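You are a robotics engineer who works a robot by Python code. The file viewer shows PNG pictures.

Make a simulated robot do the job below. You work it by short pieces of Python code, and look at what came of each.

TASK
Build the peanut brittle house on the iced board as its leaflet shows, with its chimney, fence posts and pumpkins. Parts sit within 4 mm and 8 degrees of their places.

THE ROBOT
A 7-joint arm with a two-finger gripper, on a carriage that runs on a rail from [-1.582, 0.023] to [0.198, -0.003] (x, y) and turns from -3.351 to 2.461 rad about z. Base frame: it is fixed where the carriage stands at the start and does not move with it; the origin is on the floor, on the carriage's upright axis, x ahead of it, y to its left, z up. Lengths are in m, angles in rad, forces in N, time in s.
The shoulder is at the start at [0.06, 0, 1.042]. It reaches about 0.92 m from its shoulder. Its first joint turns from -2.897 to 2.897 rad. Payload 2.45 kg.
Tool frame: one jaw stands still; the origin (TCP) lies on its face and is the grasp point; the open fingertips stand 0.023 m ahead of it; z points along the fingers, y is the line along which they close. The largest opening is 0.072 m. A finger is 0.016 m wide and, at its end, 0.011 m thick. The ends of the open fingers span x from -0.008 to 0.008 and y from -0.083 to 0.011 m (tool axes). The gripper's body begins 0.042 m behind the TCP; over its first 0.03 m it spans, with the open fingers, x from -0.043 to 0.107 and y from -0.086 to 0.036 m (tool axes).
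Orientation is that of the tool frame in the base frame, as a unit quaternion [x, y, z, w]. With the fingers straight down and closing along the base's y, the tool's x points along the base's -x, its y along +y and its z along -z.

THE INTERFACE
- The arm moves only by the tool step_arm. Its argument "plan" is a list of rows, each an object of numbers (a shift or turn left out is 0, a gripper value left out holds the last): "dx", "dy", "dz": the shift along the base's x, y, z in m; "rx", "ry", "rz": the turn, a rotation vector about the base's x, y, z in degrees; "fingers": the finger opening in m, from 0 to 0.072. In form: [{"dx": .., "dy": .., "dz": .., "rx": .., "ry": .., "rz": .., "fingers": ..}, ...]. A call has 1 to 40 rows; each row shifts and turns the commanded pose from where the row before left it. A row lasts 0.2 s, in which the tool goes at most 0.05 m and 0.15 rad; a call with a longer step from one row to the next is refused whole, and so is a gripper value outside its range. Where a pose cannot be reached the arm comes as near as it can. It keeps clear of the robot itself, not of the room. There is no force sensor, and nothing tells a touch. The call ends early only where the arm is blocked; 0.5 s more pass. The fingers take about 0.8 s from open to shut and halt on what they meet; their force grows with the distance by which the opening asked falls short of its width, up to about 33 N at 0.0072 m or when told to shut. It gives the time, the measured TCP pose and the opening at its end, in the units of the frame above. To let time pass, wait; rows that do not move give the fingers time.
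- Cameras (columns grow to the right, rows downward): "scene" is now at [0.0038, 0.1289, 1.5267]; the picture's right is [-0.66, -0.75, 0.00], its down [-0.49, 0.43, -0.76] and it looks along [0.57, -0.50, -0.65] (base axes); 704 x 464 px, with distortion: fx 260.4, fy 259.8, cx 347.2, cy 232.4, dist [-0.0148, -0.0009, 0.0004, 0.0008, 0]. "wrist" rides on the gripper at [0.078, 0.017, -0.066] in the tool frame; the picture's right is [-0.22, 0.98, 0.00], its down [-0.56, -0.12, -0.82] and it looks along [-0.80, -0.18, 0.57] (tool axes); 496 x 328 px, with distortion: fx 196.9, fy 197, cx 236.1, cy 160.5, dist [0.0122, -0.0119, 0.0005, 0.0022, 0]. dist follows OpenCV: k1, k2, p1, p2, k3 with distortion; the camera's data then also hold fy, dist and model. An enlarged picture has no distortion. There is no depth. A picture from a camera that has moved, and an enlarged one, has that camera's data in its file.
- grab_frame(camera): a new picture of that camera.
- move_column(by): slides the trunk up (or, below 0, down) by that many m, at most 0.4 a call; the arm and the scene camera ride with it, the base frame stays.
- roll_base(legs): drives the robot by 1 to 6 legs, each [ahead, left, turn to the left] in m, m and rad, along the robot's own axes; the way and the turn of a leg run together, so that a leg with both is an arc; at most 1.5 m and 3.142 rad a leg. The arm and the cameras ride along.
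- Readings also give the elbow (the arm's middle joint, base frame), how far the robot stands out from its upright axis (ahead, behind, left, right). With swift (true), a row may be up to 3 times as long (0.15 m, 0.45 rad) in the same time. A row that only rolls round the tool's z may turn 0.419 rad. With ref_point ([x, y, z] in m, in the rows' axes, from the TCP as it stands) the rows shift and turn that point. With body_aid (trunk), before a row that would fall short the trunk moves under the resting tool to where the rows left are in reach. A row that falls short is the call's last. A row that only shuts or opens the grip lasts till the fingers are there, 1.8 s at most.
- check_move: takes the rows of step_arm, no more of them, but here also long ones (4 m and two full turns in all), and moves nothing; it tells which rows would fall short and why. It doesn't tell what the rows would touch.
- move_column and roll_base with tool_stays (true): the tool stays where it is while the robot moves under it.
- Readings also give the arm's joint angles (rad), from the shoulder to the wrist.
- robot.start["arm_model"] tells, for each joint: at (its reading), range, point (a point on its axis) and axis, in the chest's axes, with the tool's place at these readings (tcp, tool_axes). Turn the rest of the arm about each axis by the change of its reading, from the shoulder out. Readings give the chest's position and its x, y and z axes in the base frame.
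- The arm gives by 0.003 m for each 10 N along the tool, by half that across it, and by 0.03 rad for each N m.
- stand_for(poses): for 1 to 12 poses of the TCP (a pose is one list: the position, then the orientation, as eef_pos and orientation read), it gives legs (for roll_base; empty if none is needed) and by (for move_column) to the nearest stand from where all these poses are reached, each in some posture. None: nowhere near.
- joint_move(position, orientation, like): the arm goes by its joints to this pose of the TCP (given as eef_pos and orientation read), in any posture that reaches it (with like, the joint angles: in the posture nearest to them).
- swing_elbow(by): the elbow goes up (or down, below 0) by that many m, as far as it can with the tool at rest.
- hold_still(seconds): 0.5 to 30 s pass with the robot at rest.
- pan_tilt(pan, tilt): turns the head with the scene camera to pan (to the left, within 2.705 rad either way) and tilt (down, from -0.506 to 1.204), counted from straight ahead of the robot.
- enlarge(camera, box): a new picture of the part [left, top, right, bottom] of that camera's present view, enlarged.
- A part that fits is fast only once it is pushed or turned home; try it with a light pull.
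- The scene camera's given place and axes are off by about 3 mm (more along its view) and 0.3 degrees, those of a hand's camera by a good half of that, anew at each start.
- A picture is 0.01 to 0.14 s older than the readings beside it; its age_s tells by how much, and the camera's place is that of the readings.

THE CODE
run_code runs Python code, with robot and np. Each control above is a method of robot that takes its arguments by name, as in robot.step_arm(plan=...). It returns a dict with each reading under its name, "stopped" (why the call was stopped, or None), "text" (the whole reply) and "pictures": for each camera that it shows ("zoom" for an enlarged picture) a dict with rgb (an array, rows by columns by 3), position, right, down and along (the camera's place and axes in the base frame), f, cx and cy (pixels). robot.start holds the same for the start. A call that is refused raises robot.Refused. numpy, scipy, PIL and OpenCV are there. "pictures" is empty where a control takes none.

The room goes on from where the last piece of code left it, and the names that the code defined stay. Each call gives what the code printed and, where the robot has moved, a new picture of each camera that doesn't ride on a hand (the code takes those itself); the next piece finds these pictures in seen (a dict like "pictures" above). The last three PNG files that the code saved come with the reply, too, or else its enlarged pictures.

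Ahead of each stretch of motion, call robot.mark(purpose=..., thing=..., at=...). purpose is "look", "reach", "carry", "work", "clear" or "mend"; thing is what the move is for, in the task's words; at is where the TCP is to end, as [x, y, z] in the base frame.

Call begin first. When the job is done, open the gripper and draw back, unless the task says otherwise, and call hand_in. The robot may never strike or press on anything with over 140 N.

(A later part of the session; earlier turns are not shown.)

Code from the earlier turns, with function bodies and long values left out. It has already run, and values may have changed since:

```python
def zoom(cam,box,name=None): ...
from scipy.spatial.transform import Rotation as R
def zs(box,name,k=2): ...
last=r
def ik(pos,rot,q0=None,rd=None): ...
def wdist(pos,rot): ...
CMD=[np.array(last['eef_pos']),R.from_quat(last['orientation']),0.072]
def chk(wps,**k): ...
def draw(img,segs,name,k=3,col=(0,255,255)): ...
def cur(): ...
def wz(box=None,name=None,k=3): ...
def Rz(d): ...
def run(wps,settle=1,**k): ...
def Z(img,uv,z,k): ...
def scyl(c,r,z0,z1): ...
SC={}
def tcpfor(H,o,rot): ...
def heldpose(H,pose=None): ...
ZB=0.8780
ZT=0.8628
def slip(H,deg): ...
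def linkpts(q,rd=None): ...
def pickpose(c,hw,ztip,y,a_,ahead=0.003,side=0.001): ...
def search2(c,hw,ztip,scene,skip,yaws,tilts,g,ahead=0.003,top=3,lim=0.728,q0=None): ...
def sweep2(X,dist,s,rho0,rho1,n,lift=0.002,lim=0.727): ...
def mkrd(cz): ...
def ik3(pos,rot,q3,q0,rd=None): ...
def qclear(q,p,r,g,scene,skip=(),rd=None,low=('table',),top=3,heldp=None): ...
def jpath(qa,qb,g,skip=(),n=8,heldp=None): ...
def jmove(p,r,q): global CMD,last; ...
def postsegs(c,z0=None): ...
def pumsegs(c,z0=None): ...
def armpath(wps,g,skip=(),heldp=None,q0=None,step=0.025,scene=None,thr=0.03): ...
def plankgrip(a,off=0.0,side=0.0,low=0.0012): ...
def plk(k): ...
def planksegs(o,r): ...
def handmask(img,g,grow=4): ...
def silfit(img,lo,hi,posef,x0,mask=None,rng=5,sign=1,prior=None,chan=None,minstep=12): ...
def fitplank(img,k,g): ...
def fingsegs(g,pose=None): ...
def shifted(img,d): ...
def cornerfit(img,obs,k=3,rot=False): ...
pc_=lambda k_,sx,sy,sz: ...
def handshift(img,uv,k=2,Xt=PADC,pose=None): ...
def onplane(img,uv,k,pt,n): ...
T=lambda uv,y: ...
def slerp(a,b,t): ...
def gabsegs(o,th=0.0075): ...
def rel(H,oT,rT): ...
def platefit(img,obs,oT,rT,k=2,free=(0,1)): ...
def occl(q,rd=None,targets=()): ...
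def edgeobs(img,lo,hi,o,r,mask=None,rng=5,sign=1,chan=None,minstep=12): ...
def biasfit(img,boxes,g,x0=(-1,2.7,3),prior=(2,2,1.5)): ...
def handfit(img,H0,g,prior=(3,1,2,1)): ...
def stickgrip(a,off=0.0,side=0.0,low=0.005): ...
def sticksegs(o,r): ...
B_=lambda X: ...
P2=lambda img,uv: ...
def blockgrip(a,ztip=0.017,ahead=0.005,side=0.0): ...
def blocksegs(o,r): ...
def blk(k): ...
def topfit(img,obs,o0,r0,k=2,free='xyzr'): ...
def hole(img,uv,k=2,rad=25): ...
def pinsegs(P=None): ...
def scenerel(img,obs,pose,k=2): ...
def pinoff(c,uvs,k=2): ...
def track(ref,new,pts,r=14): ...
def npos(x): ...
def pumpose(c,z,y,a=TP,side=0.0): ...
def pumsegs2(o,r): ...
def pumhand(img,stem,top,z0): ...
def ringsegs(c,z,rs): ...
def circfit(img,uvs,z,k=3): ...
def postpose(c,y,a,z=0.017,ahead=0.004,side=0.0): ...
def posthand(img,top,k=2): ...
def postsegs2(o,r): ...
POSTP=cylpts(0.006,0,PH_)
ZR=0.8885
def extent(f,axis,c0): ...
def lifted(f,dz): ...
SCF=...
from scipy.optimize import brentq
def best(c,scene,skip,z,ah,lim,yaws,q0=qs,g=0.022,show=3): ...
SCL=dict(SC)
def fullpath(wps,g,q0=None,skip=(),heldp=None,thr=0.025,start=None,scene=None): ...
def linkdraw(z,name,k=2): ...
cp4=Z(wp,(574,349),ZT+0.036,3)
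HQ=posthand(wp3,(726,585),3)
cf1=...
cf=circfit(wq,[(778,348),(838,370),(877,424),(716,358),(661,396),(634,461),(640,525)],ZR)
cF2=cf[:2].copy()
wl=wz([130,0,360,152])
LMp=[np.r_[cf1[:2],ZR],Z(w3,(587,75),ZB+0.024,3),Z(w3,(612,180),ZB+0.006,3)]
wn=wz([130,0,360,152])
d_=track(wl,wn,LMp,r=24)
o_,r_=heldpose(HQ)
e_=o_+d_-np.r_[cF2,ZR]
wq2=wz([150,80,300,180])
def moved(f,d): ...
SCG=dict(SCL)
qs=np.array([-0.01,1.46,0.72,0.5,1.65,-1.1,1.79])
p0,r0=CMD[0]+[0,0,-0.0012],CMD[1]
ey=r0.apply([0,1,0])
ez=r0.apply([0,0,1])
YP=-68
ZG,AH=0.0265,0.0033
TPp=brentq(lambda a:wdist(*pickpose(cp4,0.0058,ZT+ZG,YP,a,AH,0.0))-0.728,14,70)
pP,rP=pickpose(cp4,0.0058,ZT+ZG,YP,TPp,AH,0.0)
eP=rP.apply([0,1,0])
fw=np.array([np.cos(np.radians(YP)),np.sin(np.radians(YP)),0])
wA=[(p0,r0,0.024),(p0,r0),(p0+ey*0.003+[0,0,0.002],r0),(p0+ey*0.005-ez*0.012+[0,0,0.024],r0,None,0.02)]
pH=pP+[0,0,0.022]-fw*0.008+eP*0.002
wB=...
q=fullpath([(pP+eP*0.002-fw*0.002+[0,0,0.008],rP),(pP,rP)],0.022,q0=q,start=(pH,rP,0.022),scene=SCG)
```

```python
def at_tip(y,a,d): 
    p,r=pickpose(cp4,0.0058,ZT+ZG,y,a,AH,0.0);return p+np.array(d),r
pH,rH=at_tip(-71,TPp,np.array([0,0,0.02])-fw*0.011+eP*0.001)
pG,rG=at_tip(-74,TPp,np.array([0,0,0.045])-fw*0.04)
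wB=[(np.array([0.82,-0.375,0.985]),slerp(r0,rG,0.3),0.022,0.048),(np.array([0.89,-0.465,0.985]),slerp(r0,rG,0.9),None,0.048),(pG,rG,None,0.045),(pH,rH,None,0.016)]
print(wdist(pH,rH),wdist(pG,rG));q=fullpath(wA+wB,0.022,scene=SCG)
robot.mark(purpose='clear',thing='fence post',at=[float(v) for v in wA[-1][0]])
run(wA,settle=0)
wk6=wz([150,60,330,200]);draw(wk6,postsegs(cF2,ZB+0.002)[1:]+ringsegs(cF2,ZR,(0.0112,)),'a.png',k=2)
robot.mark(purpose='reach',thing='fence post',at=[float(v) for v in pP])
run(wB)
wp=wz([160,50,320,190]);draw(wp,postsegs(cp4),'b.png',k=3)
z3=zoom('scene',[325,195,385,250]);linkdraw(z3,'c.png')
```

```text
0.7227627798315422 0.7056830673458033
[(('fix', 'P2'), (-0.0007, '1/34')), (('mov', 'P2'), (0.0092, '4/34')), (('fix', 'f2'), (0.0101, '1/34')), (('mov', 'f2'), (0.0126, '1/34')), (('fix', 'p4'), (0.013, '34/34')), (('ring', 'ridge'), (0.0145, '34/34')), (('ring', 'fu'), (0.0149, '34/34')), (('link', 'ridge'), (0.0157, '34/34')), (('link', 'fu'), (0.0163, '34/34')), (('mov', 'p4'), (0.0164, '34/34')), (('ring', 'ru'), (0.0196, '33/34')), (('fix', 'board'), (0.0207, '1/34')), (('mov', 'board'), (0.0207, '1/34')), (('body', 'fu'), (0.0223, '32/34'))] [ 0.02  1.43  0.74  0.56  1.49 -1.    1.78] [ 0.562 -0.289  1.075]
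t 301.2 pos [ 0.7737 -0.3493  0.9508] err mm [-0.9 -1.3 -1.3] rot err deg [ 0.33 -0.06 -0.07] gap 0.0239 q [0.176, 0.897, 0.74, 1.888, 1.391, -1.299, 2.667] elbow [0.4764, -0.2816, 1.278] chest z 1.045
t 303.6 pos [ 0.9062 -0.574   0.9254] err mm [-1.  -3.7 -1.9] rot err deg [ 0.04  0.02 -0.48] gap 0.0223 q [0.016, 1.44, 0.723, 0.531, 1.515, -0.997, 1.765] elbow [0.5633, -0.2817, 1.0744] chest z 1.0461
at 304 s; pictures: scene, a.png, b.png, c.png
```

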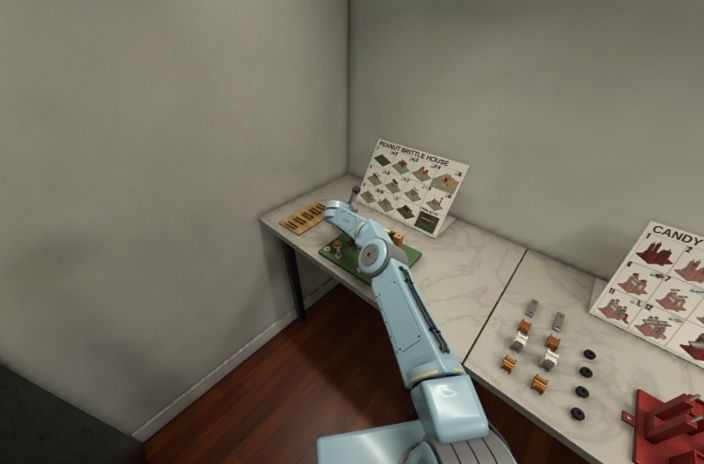

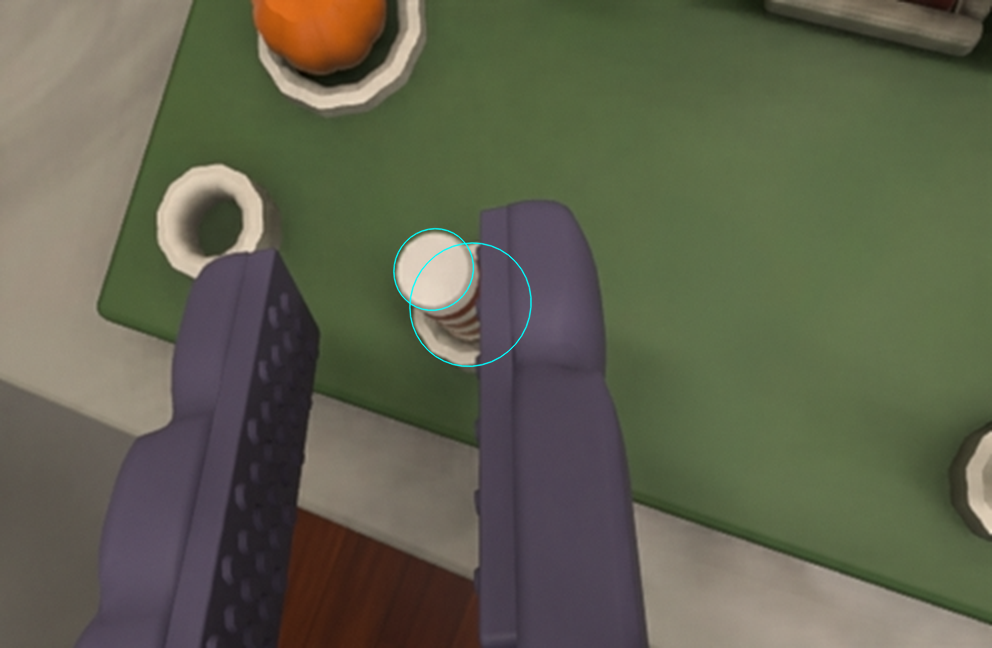

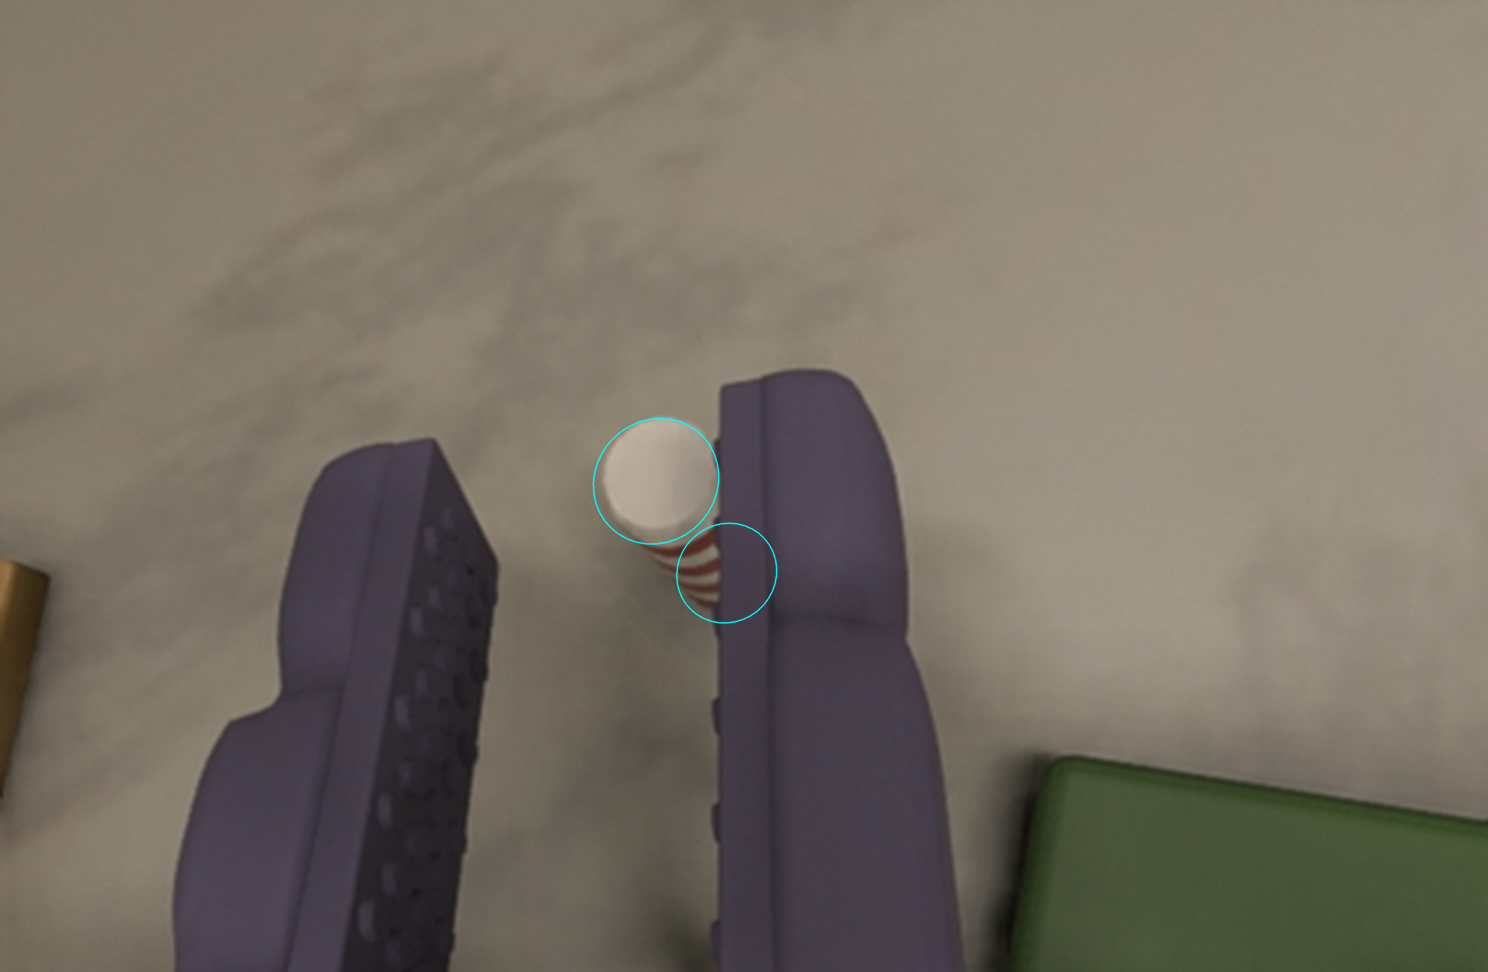

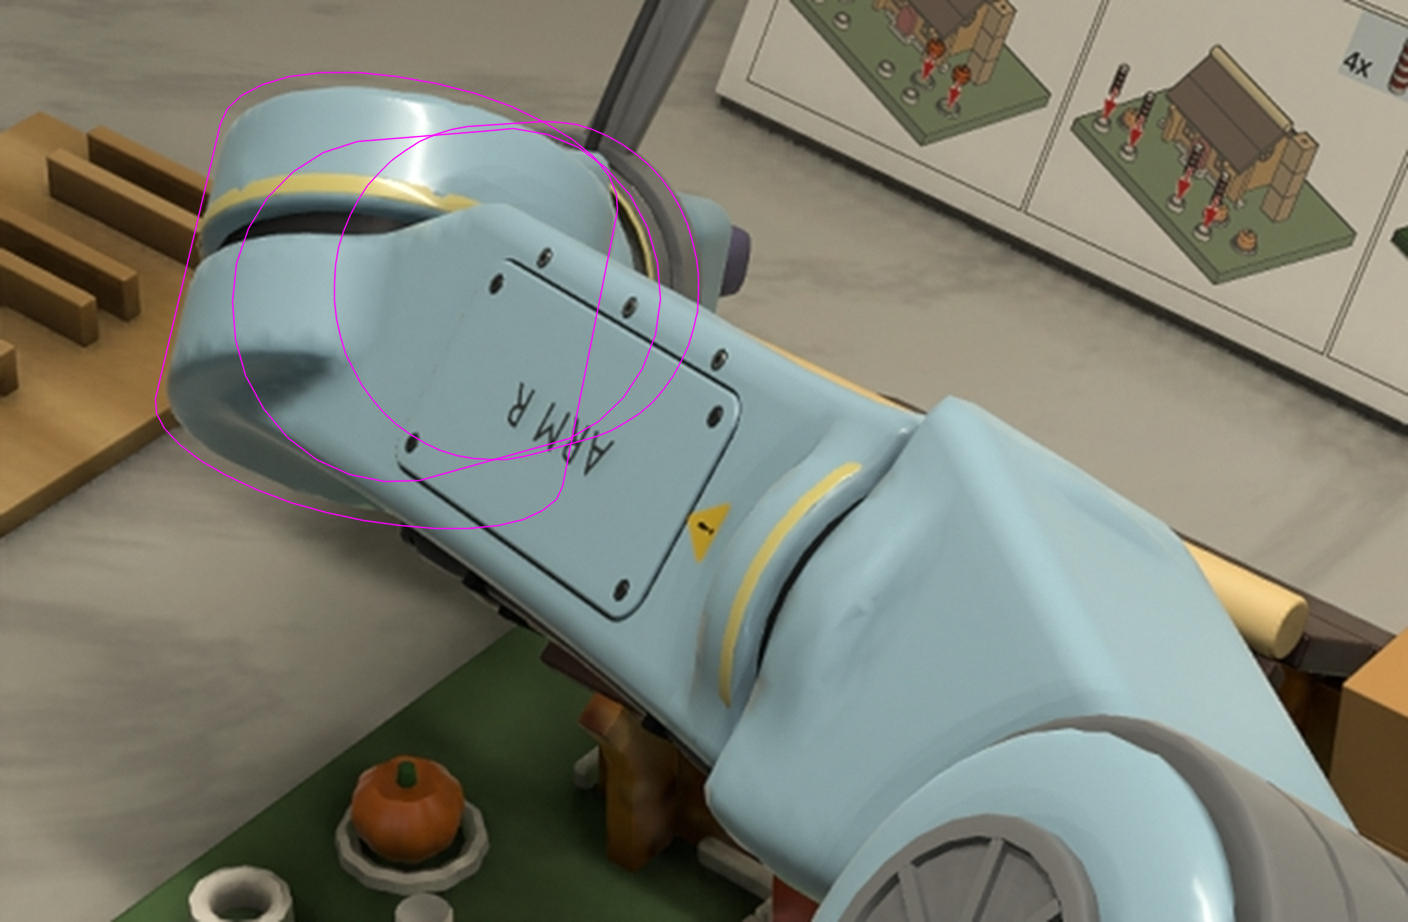

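```python
cp4=Z(wp,(659,473),ZT+0.036,3);print(cp4)
YP=-68.7;pP,rP=pickpose(cp4,0.0058,ZT+ZG,YP,TPp,AH,0.0);eP=rP.apply([0,1,0]);fw=np.array([np.cos(np.radians(YP)),np.sin(np.radians(YP)),0])
off=np.array([0.0005,0.0025,0.0015]);print(wdist(pP,rP),wdist(pP+off,rP))
def now_clear():
    tp,tr=cur();q,e=ik(tp,tr);print('clear now',qclear(q,tp,tr,last['finger_gap'],SCG,skip=('p4',),top=4))
    print('lowest corner above table',(tp+tr.apply([-0.008,0,0.023]))[2]-ZT,'top in hand',np.round(tr.inv().apply(cp4-tp)*1000,1),np.round(rP.inv().apply(cp4-pP)*1000,1))
run([(pP+off+eP*0.0015-fw*0.002+[0,0,0.006],rP,None,0.007)]);now_clear()
wp2=wz([160,60,300,170]);draw(wp2,postsegs(cp4),'a.png',k=2)
z3=zoom('scene',[325,195,385,250]);linkdraw(z3,'c.png')
```

```text
[ 0.923  -0.5951  0.8988]
0.7298185806013101 0.7287981956296825
t 304.7 pos [ 0.9093 -0.5795  0.9136] err mm [-0.5 -1.9 -1.1] rot err deg [ 0.03  0.   -0.19] gap 0.0223 q [0.019, 1.466, 0.723, 0.499, 1.494, -0.923, 1.709] elbow [0.5653, -0.2871, 1.0604] chest z 1.0461
clear now [(0.0092, 'link', 'fu'), (0.0099, 'ring', 'fu'), (0.0102, 'link', 'ridge'), (0.0108, 'ring', 'ridge')]
lowest corner above table 0.032867397812112564 top in hand [-3.8 -7.1 24.2] [ 0.6 -5.8 18.9]
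at 305 s; pictures: scene, a.png, c.png
```

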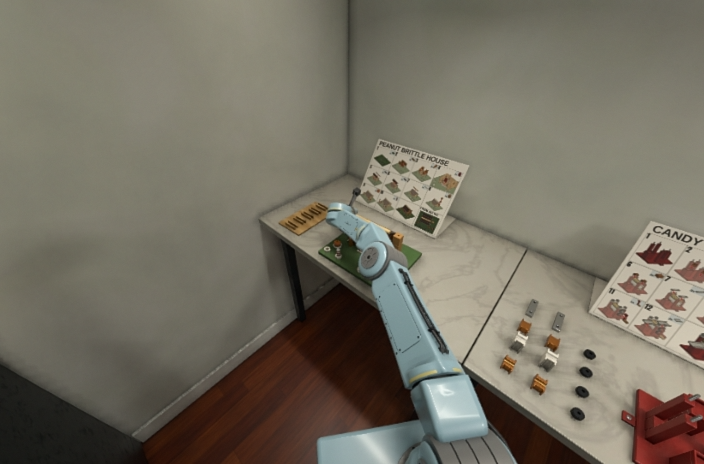

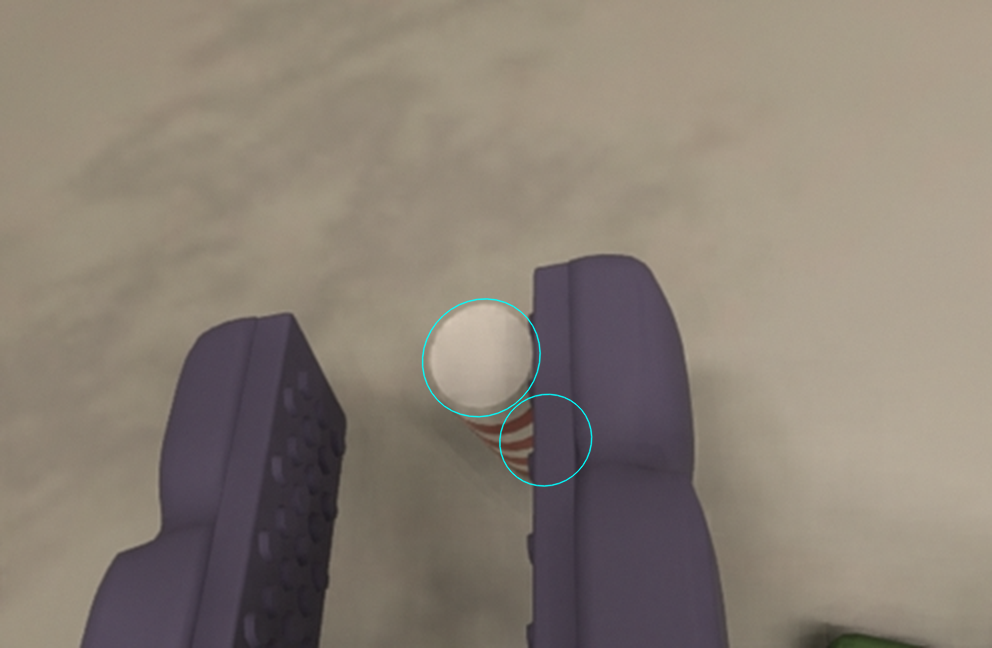

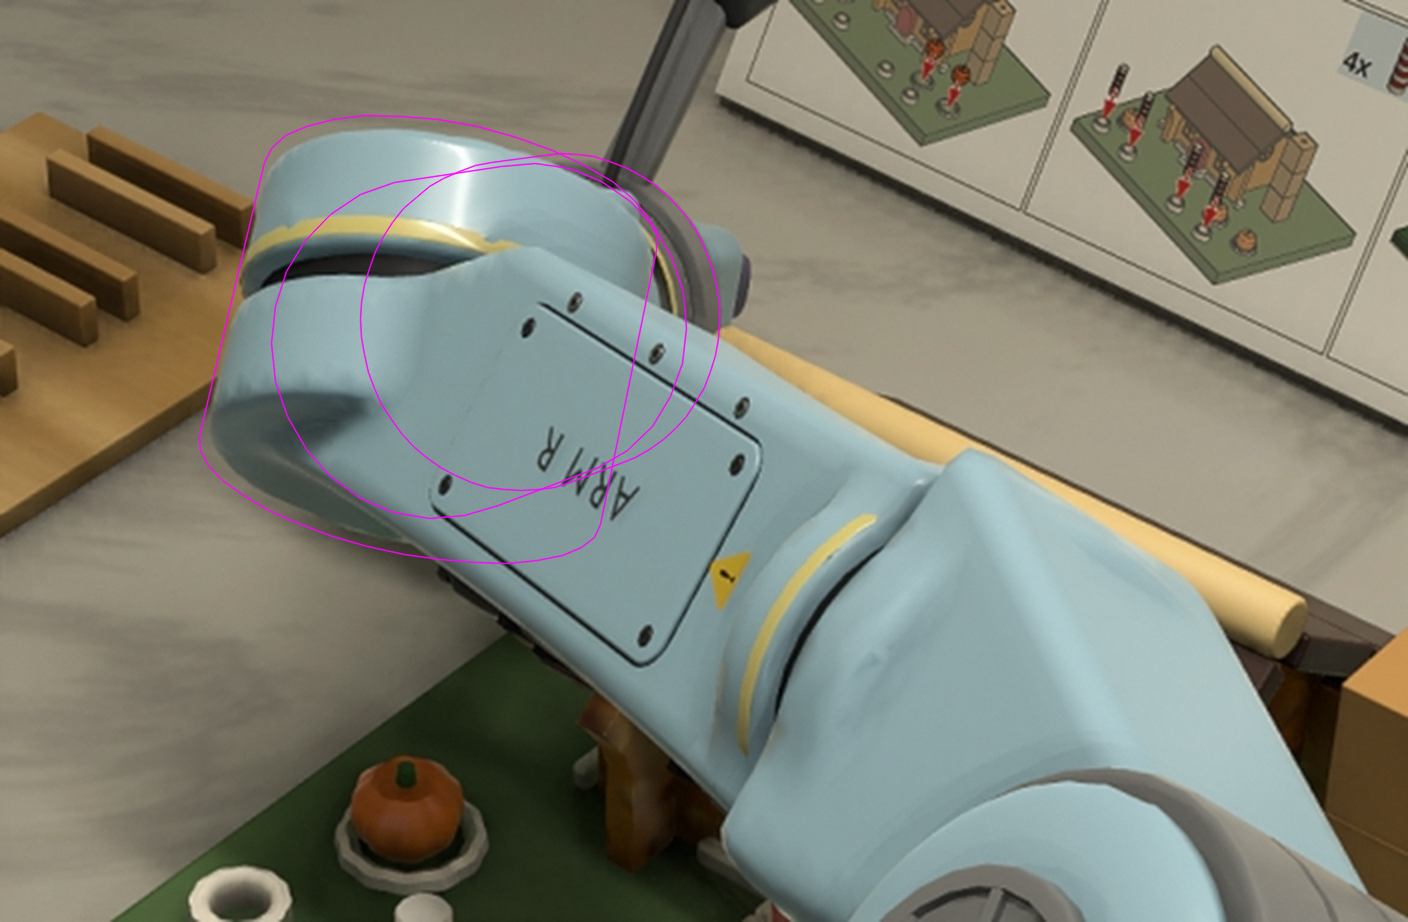

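```python
pn=CMD[0]+fw*0.0026-eP*0.0003+[0,0,-0.0063];print(wdist(pn,rP))
run([(pn,rP,None,0.0035)]);now_clear()
wp2=wz([160,60,300,170]);draw(wp2,postsegs(cp4),'a.png',k=2)
z3=zoom('scene',[325,195,385,250]);linkdraw(z3,'c.png')
```

```text
0.7286444555702586
t 305.7 pos [ 0.9104 -0.5825  0.9061] err mm [-0.7 -2.6 -2.3] rot err deg [ 0.02  0.12 -0.1 ] gap 0.0223 q [0.002, 1.503, 0.733, 0.428, 1.506, -0.906, 1.658] elbow [0.5676, -0.2823, 1.0457] chest z 1.0461
clear now [(0.0069, 'box', 'board'), (0.0071, 'link', 'fu'), (0.0079, 'disc', 'fl'), (0.0102, 'link', 'fl')]
lowest corner above table 0.025337071333612404 top in hand [ 1.3 -7.3 17.8] [ 0.6 -5.8 18.9]
at 306 s; pictures: scene, a.png, c.png
```

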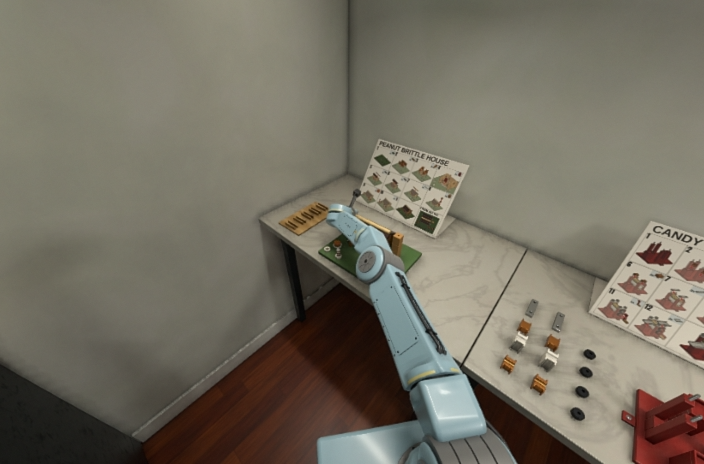

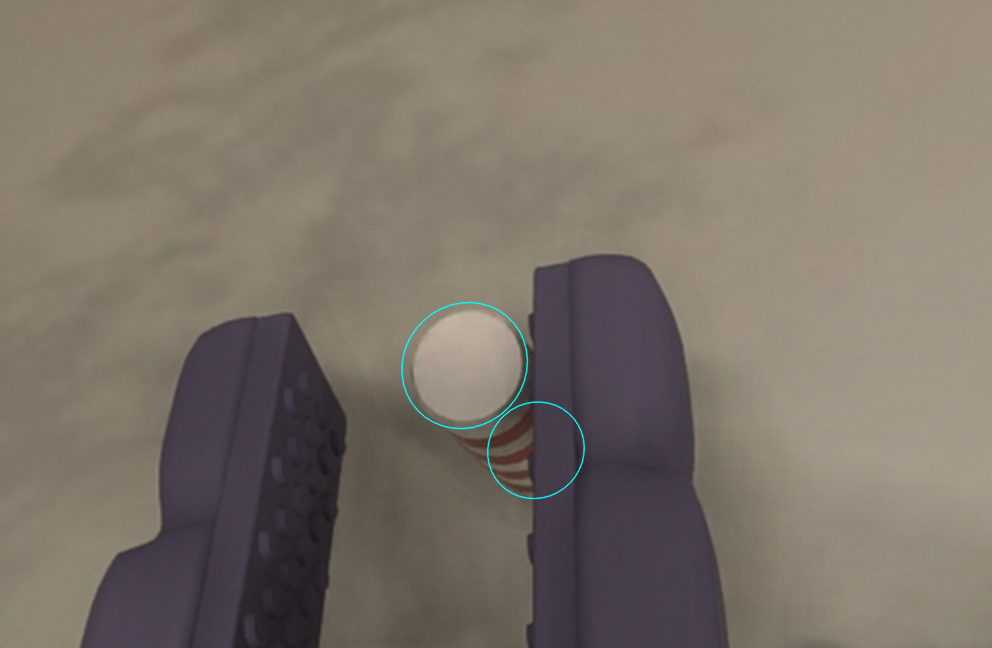

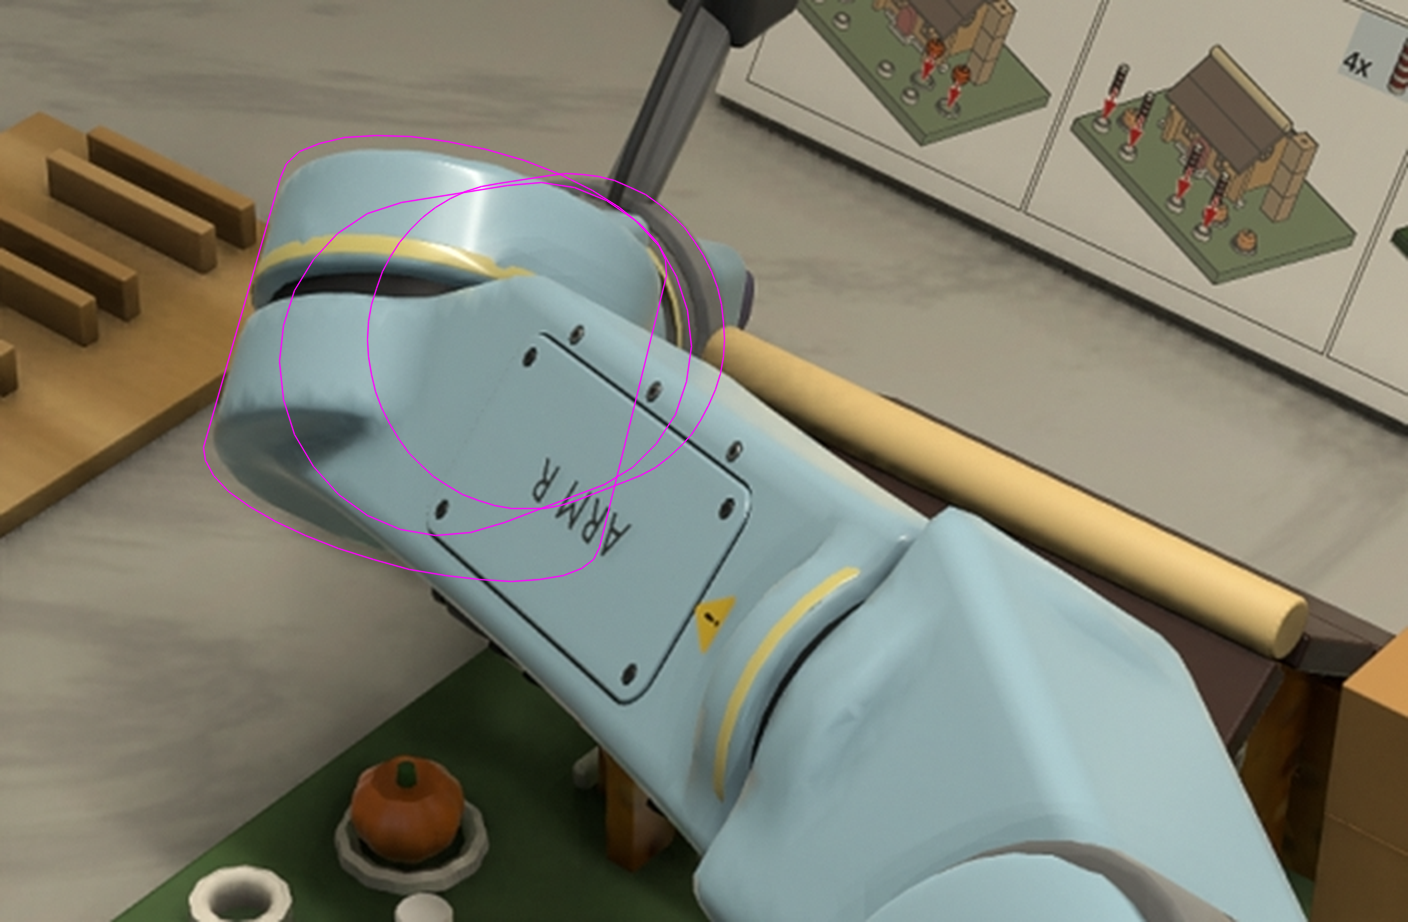

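```python
run([(CMD[0]-eP*0.0012-fw*0.0002,CMD[1],0.0078)],settle=4)
wp3=wz([160,50,300,170]);HQ=posthand(wp3,(730,565),3);draw(wp3,postsegs2(*heldpose(HQ)),'a.png',k=3);print(np.round(HQ[0]*1000,1))
```

```text
t 306.7 pos [ 0.9115 -0.5807  0.9069] err mm [-0.6 -1.4 -1.6] rot err deg [ 0.02  0.13 -0.09] gap 0.0103 q [-0.002, 1.504, 0.735, 0.421, 1.51, -0.908, 1.651] elbow [0.5715, -0.2805, 1.0447] chest z 1.0461
[-30.5  -5.2  36.3]
at 307 s; pictures: scene, a.png
```

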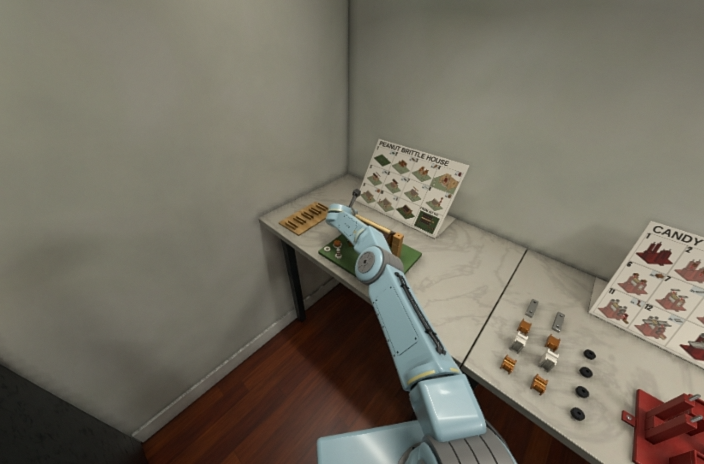

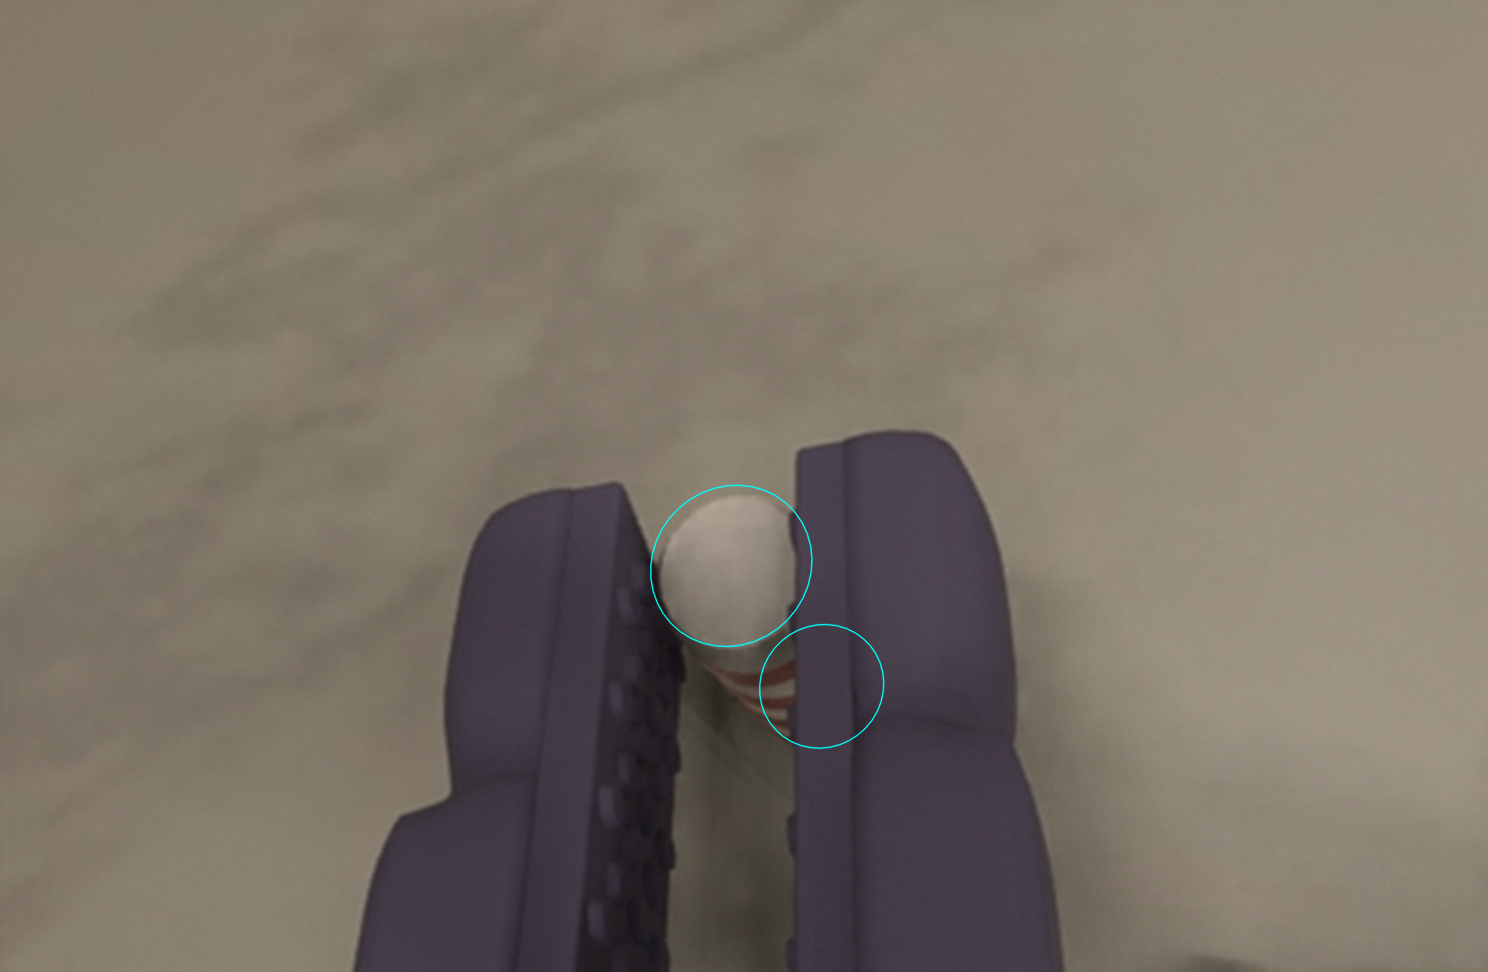

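```python
HQ=posthand(wp3,(735,569),3);print(np.round(HQ[0]*1000,1))
for d_ in (SC,SCL,SCF,SCG): d_.pop('p4',None)
cF=cf1[:2].copy()
YQ=-66;rotq=Rz(YQ-YP);fq=np.array([np.cos(np.radians(YQ)),np.sin(np.radians(YQ)),0])
pQ,rQ=tcpfor(HQ,np.r_[cF,ZB+0.018]-fq*0.03,rotq);p0,r0=CMD[0].copy(),CMD[1]
r1_=Rz(-2.5)*r0;r2_=Rz(-5.5)*r0
wC=[(p0+[0,0,0.018]-fw*0.009,r1_,None,0.011),(p0+[0,0,0.05]-fw*0.04,r2_,None,0.025),(np.array([0.885,-0.45,0.98]),slerp(r2_,rQ,0.2),None,0.048),(np.array([0.848,-0.345,0.965]),slerp(r2_,rQ,0.9),None,0.048),(pQ,rQ,None,0.025)]
hp=HQ[1].apply(POSTP)+HQ[0]
q=fullpath(wC+[tcpfor(HQ,np.r_[cF,ZB+0.013],rotq),tcpfor(HQ,np.r_[cF,ZB+0.002],rotq)],0.012,heldp=hp,scene=SCG);chk(wC)
```

```text
[-30.6  -4.9  36. ]
[(('held', 'f1'), (-0.0033, '32/32')), (('held', 'board'), (-0.0017, '32/32')), (('held', 'table'), (0.0106, '1/32')), (('ring', 'fu'), (0.0131, '1/32')), (('link', 'fu'), (0.0137, '1/32')), (('fix', 'f1'), (0.0138, '32/32')), (('mov', 'f1'), (0.0138, '32/32')), (('ring', 'ridge'), (0.014, '1/32')), (('link', 'ridge'), (0.0151, '1/32')), (('ring', 'ru'), (0.0171, '1/32')), (('held', 'pk1'), (0.0225, '32/32')), (('body', 'fu'), (0.0234, '4/32'))] [ 0.    1.04  0.64  1.63  1.44 -1.38  2.68] [ 0.535 -0.258  1.225]
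11 rows; max wrist dist 0.7270 every row is in reach
at 307 s; pictures: scene
```

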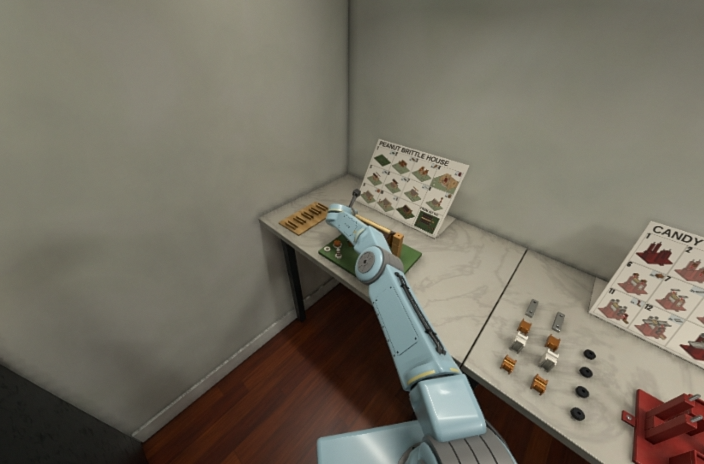

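```python
robot.mark(purpose='carry',thing='fence post',at=[float(v) for v in tcpfor(HQ,np.r_[cF,ZB+0.002],rotq)[0]])
run(wC)
wq=wz([175,50,295,160]);draw(wq,postsegs2(*heldpose(HQ))+ringsegs(cF,ZR,(0.0112,)),'a.png',k=3)
w3=wz(None,'b.png');z3=zs([318,205,408,285],'c.png')
```

```text
t 309.6 pos [ 0.825  -0.3248  0.939 ] err mm [-1.5 -1.8 -1. ] rot err deg [ 0.16  0.05 -0.27] gap 0.0108 q [0.002, 0.991, 0.677, 1.714, 1.491, -1.452, 2.733] elbow [0.5287, -0.2514, 1.2417] chest z 1.0461
at 310 s; pictures: scene, a.png, b.png, c.png
```

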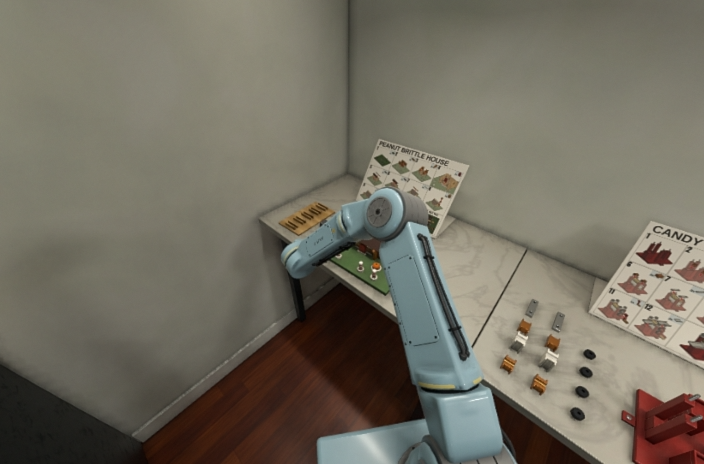

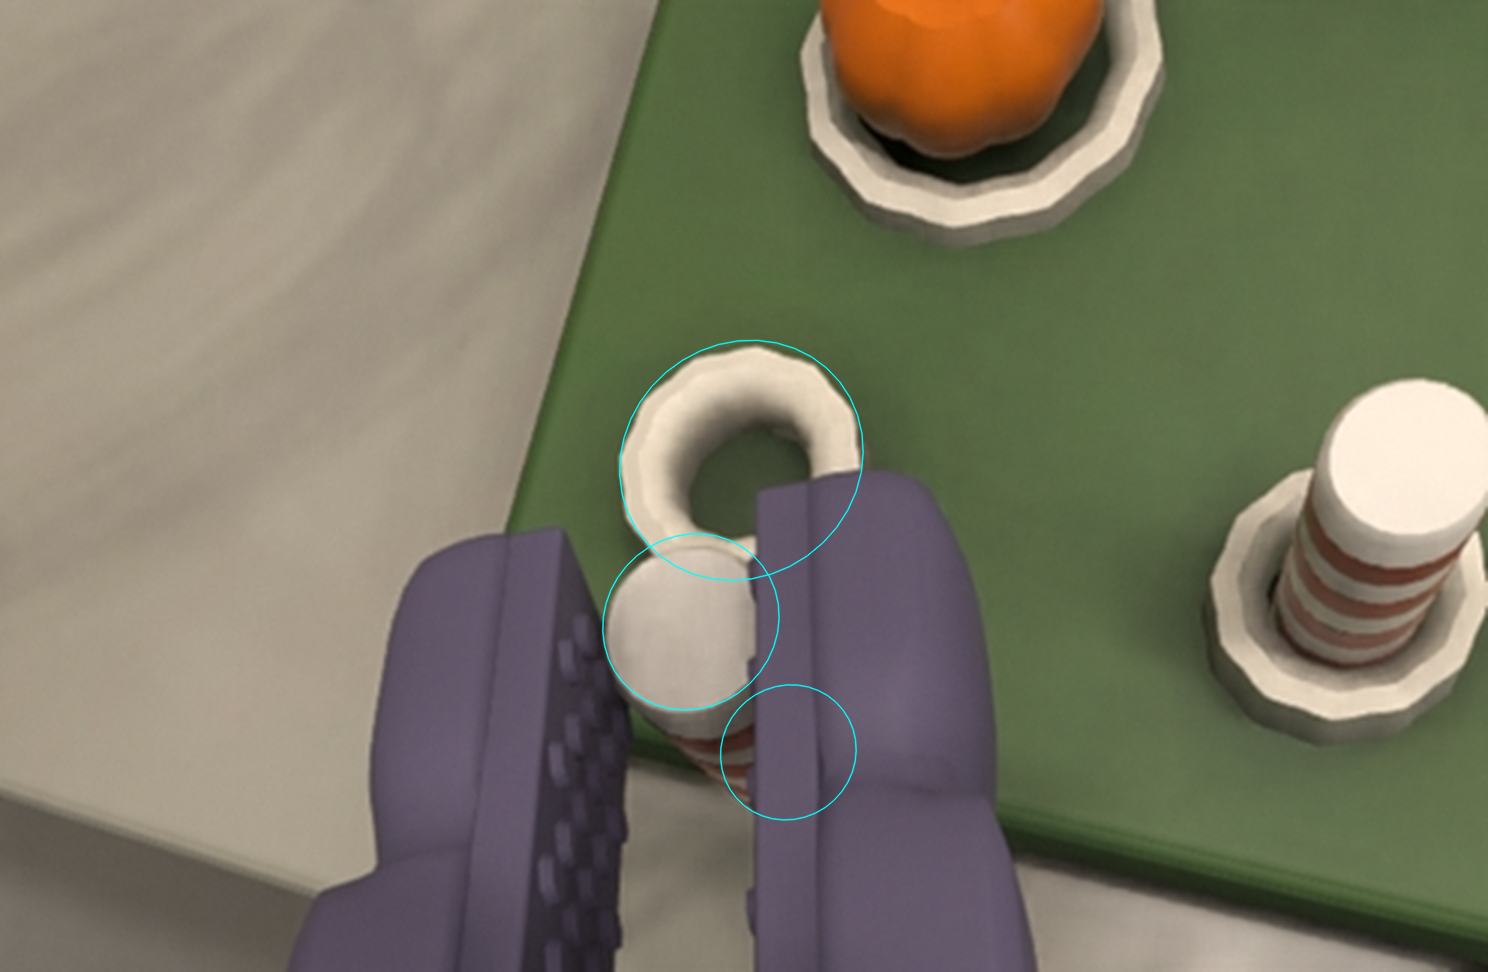

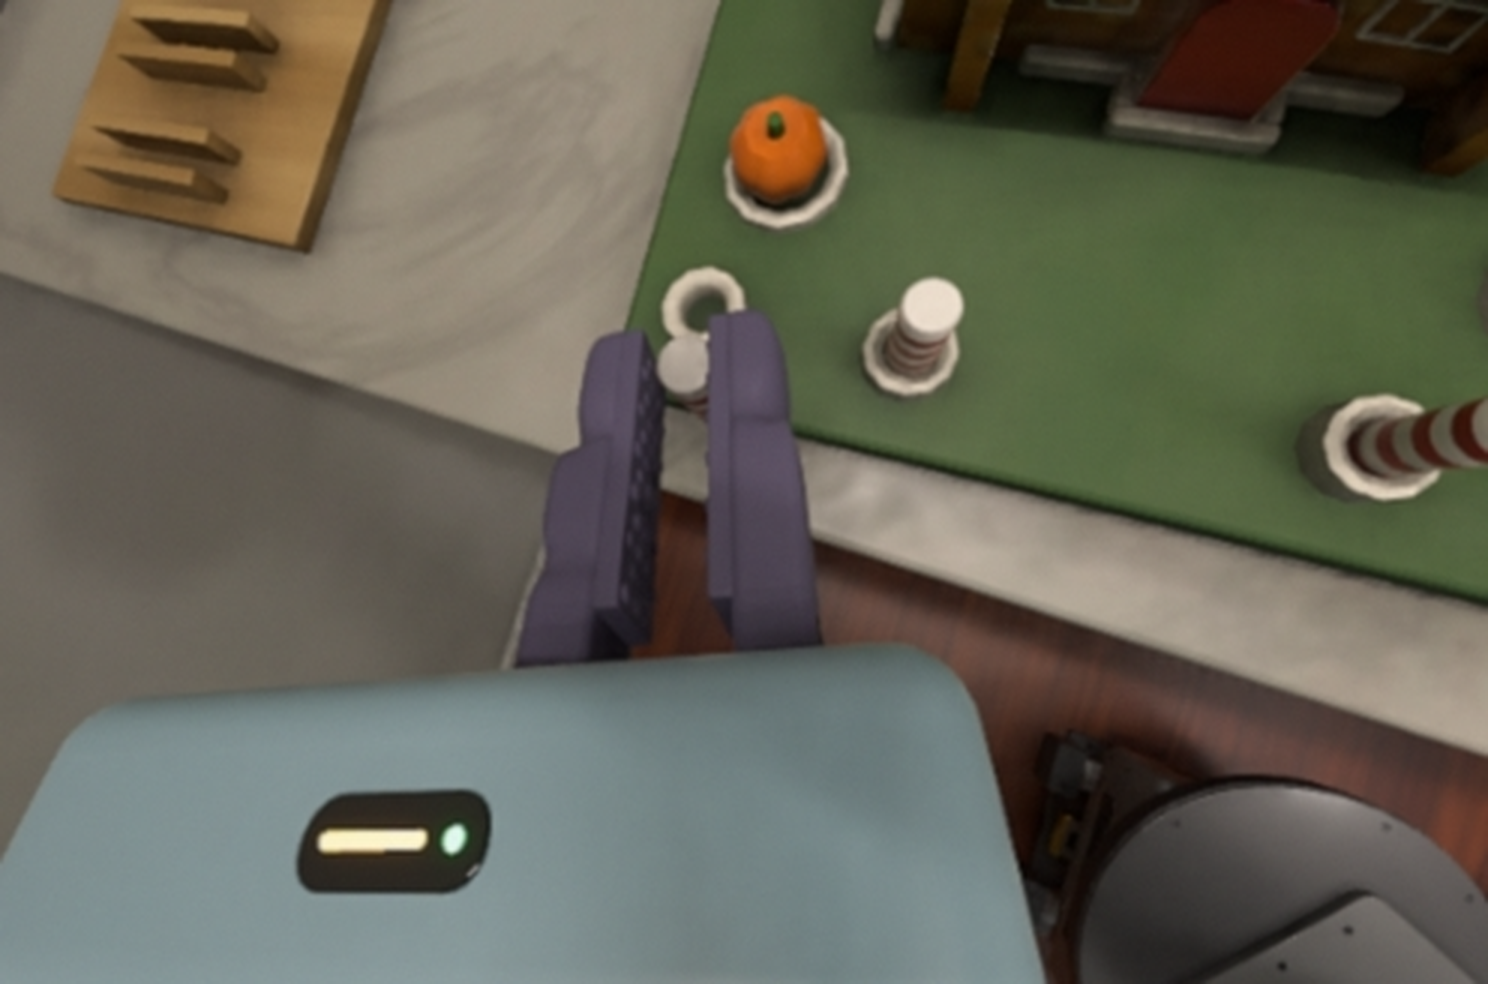

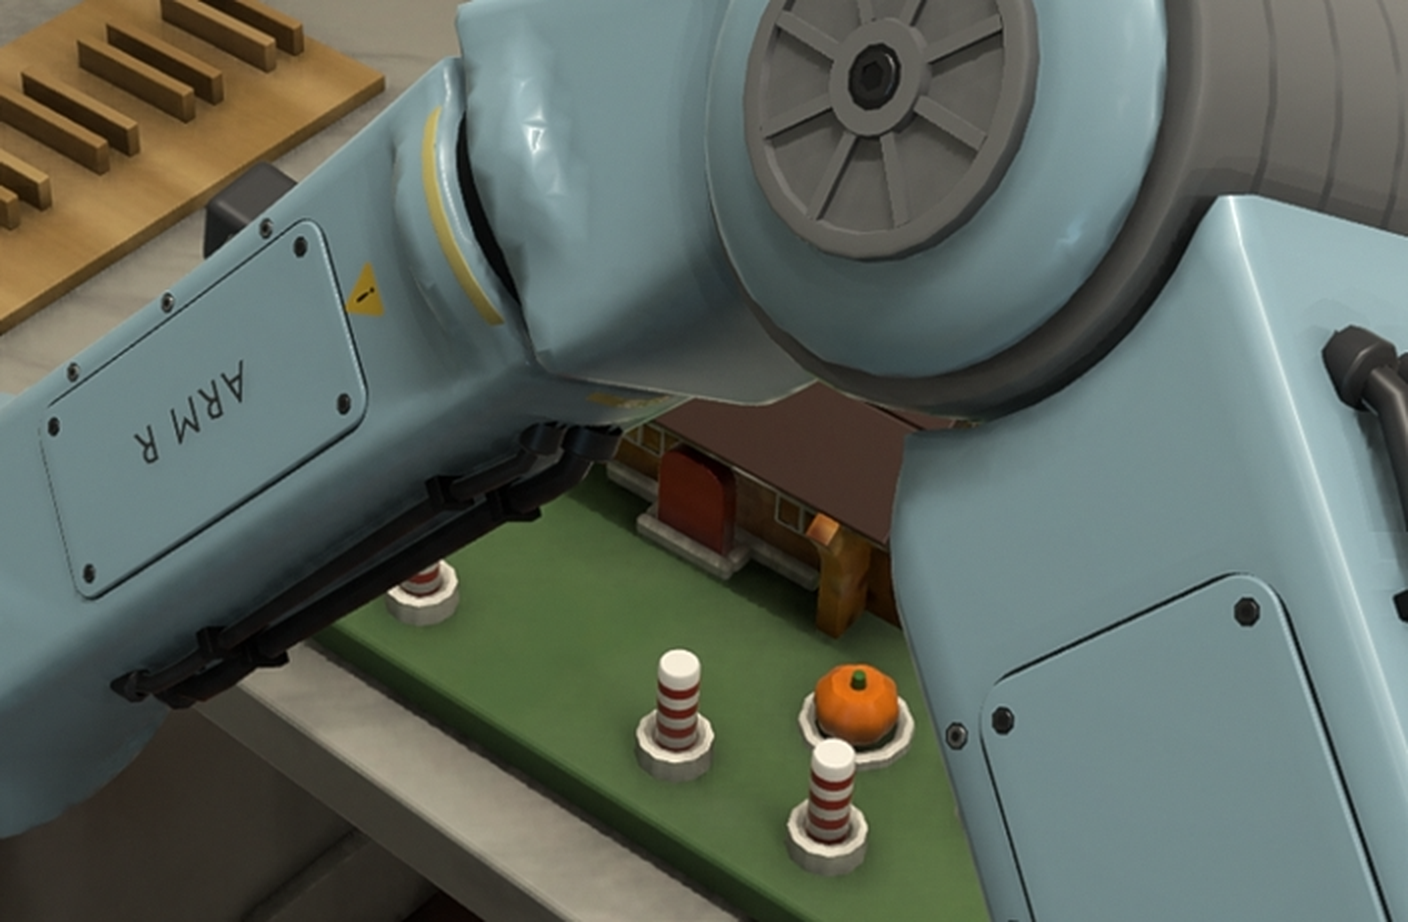

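```python
print(HQ, rotq, cF, ZR)
cf=circfit(wq,[(755,347),(814,367),(854,415),(692,356),(642,396),(620,458),(626,518)],ZR)
print(cf)
```

```text
[array([-0.0306, -0.0049,  0.036 ]), Rotation.from_matrix(array([[ 0.1732, -0.4414,  0.8805],
                            [-0.9323, -0.3617,  0.0021],
                            [ 0.3176, -0.8212, -0.4741]]))] Rotation.from_matrix(array([[ 0.9989, -0.0471,  0.    ],
                            [ 0.0471,  0.9989,  0.    ],
                            [ 0.    ,  0.    ,  1.    ]])) [ 0.8501 -0.3642] 0.8885
circle [ 0.8502 -0.3637  0.0111] res mm [-0.2  -0.12  0.15  0.15  0.2  -0.18  0.  ]
[ 0.8502 -0.3637  0.0111]
at 310 s; pictures: none, as the robot has not moved
```

```python
wl=wz([130,0,360,152],'a.png',k=1.5)
print(wl['rgb'].shape)
w4=wz(None,'b.png',k=2.5)
c=cf[:2]
p1,r1=tcpfor(HQ,np.r_[c,ZR+0.0025],rotq)
print(p1,cur()[0],CMD[0],(r1*CMD[1].inv()).as_rotvec(degrees=True))
rel(HQ,np.r_[c,ZR],R.identity())
print(LMp)
fullpath([(p1,r1)],0.011,scene=SCG)
```

```text
(324, 496, 3)
[ 0.8388 -0.35    0.9351] [ 0.825  -0.3248  0.939 ] [ 0.8265 -0.323   0.9401] [0. 0. 0.]
off (len,up,normal) mm [-14.   25.2   6.4] deg [0.16 0.04 2.43]
[array([ 0.8501, -0.3642,  0.8885]), array([ 0.8422, -0.4091,  0.902 ]), array([ 0.8363, -0.3933,  0.884 ])]
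[(('fix', 'f1'), (0.0248, '3/3')), (('mov', 'f1'), (0.0248, '3/3'))] [ 0.02  1.03  0.68  1.63  1.45 -1.4   2.66] [ 0.529 -0.262  1.229]
at 310 s; pictures: a.png, b.png
```

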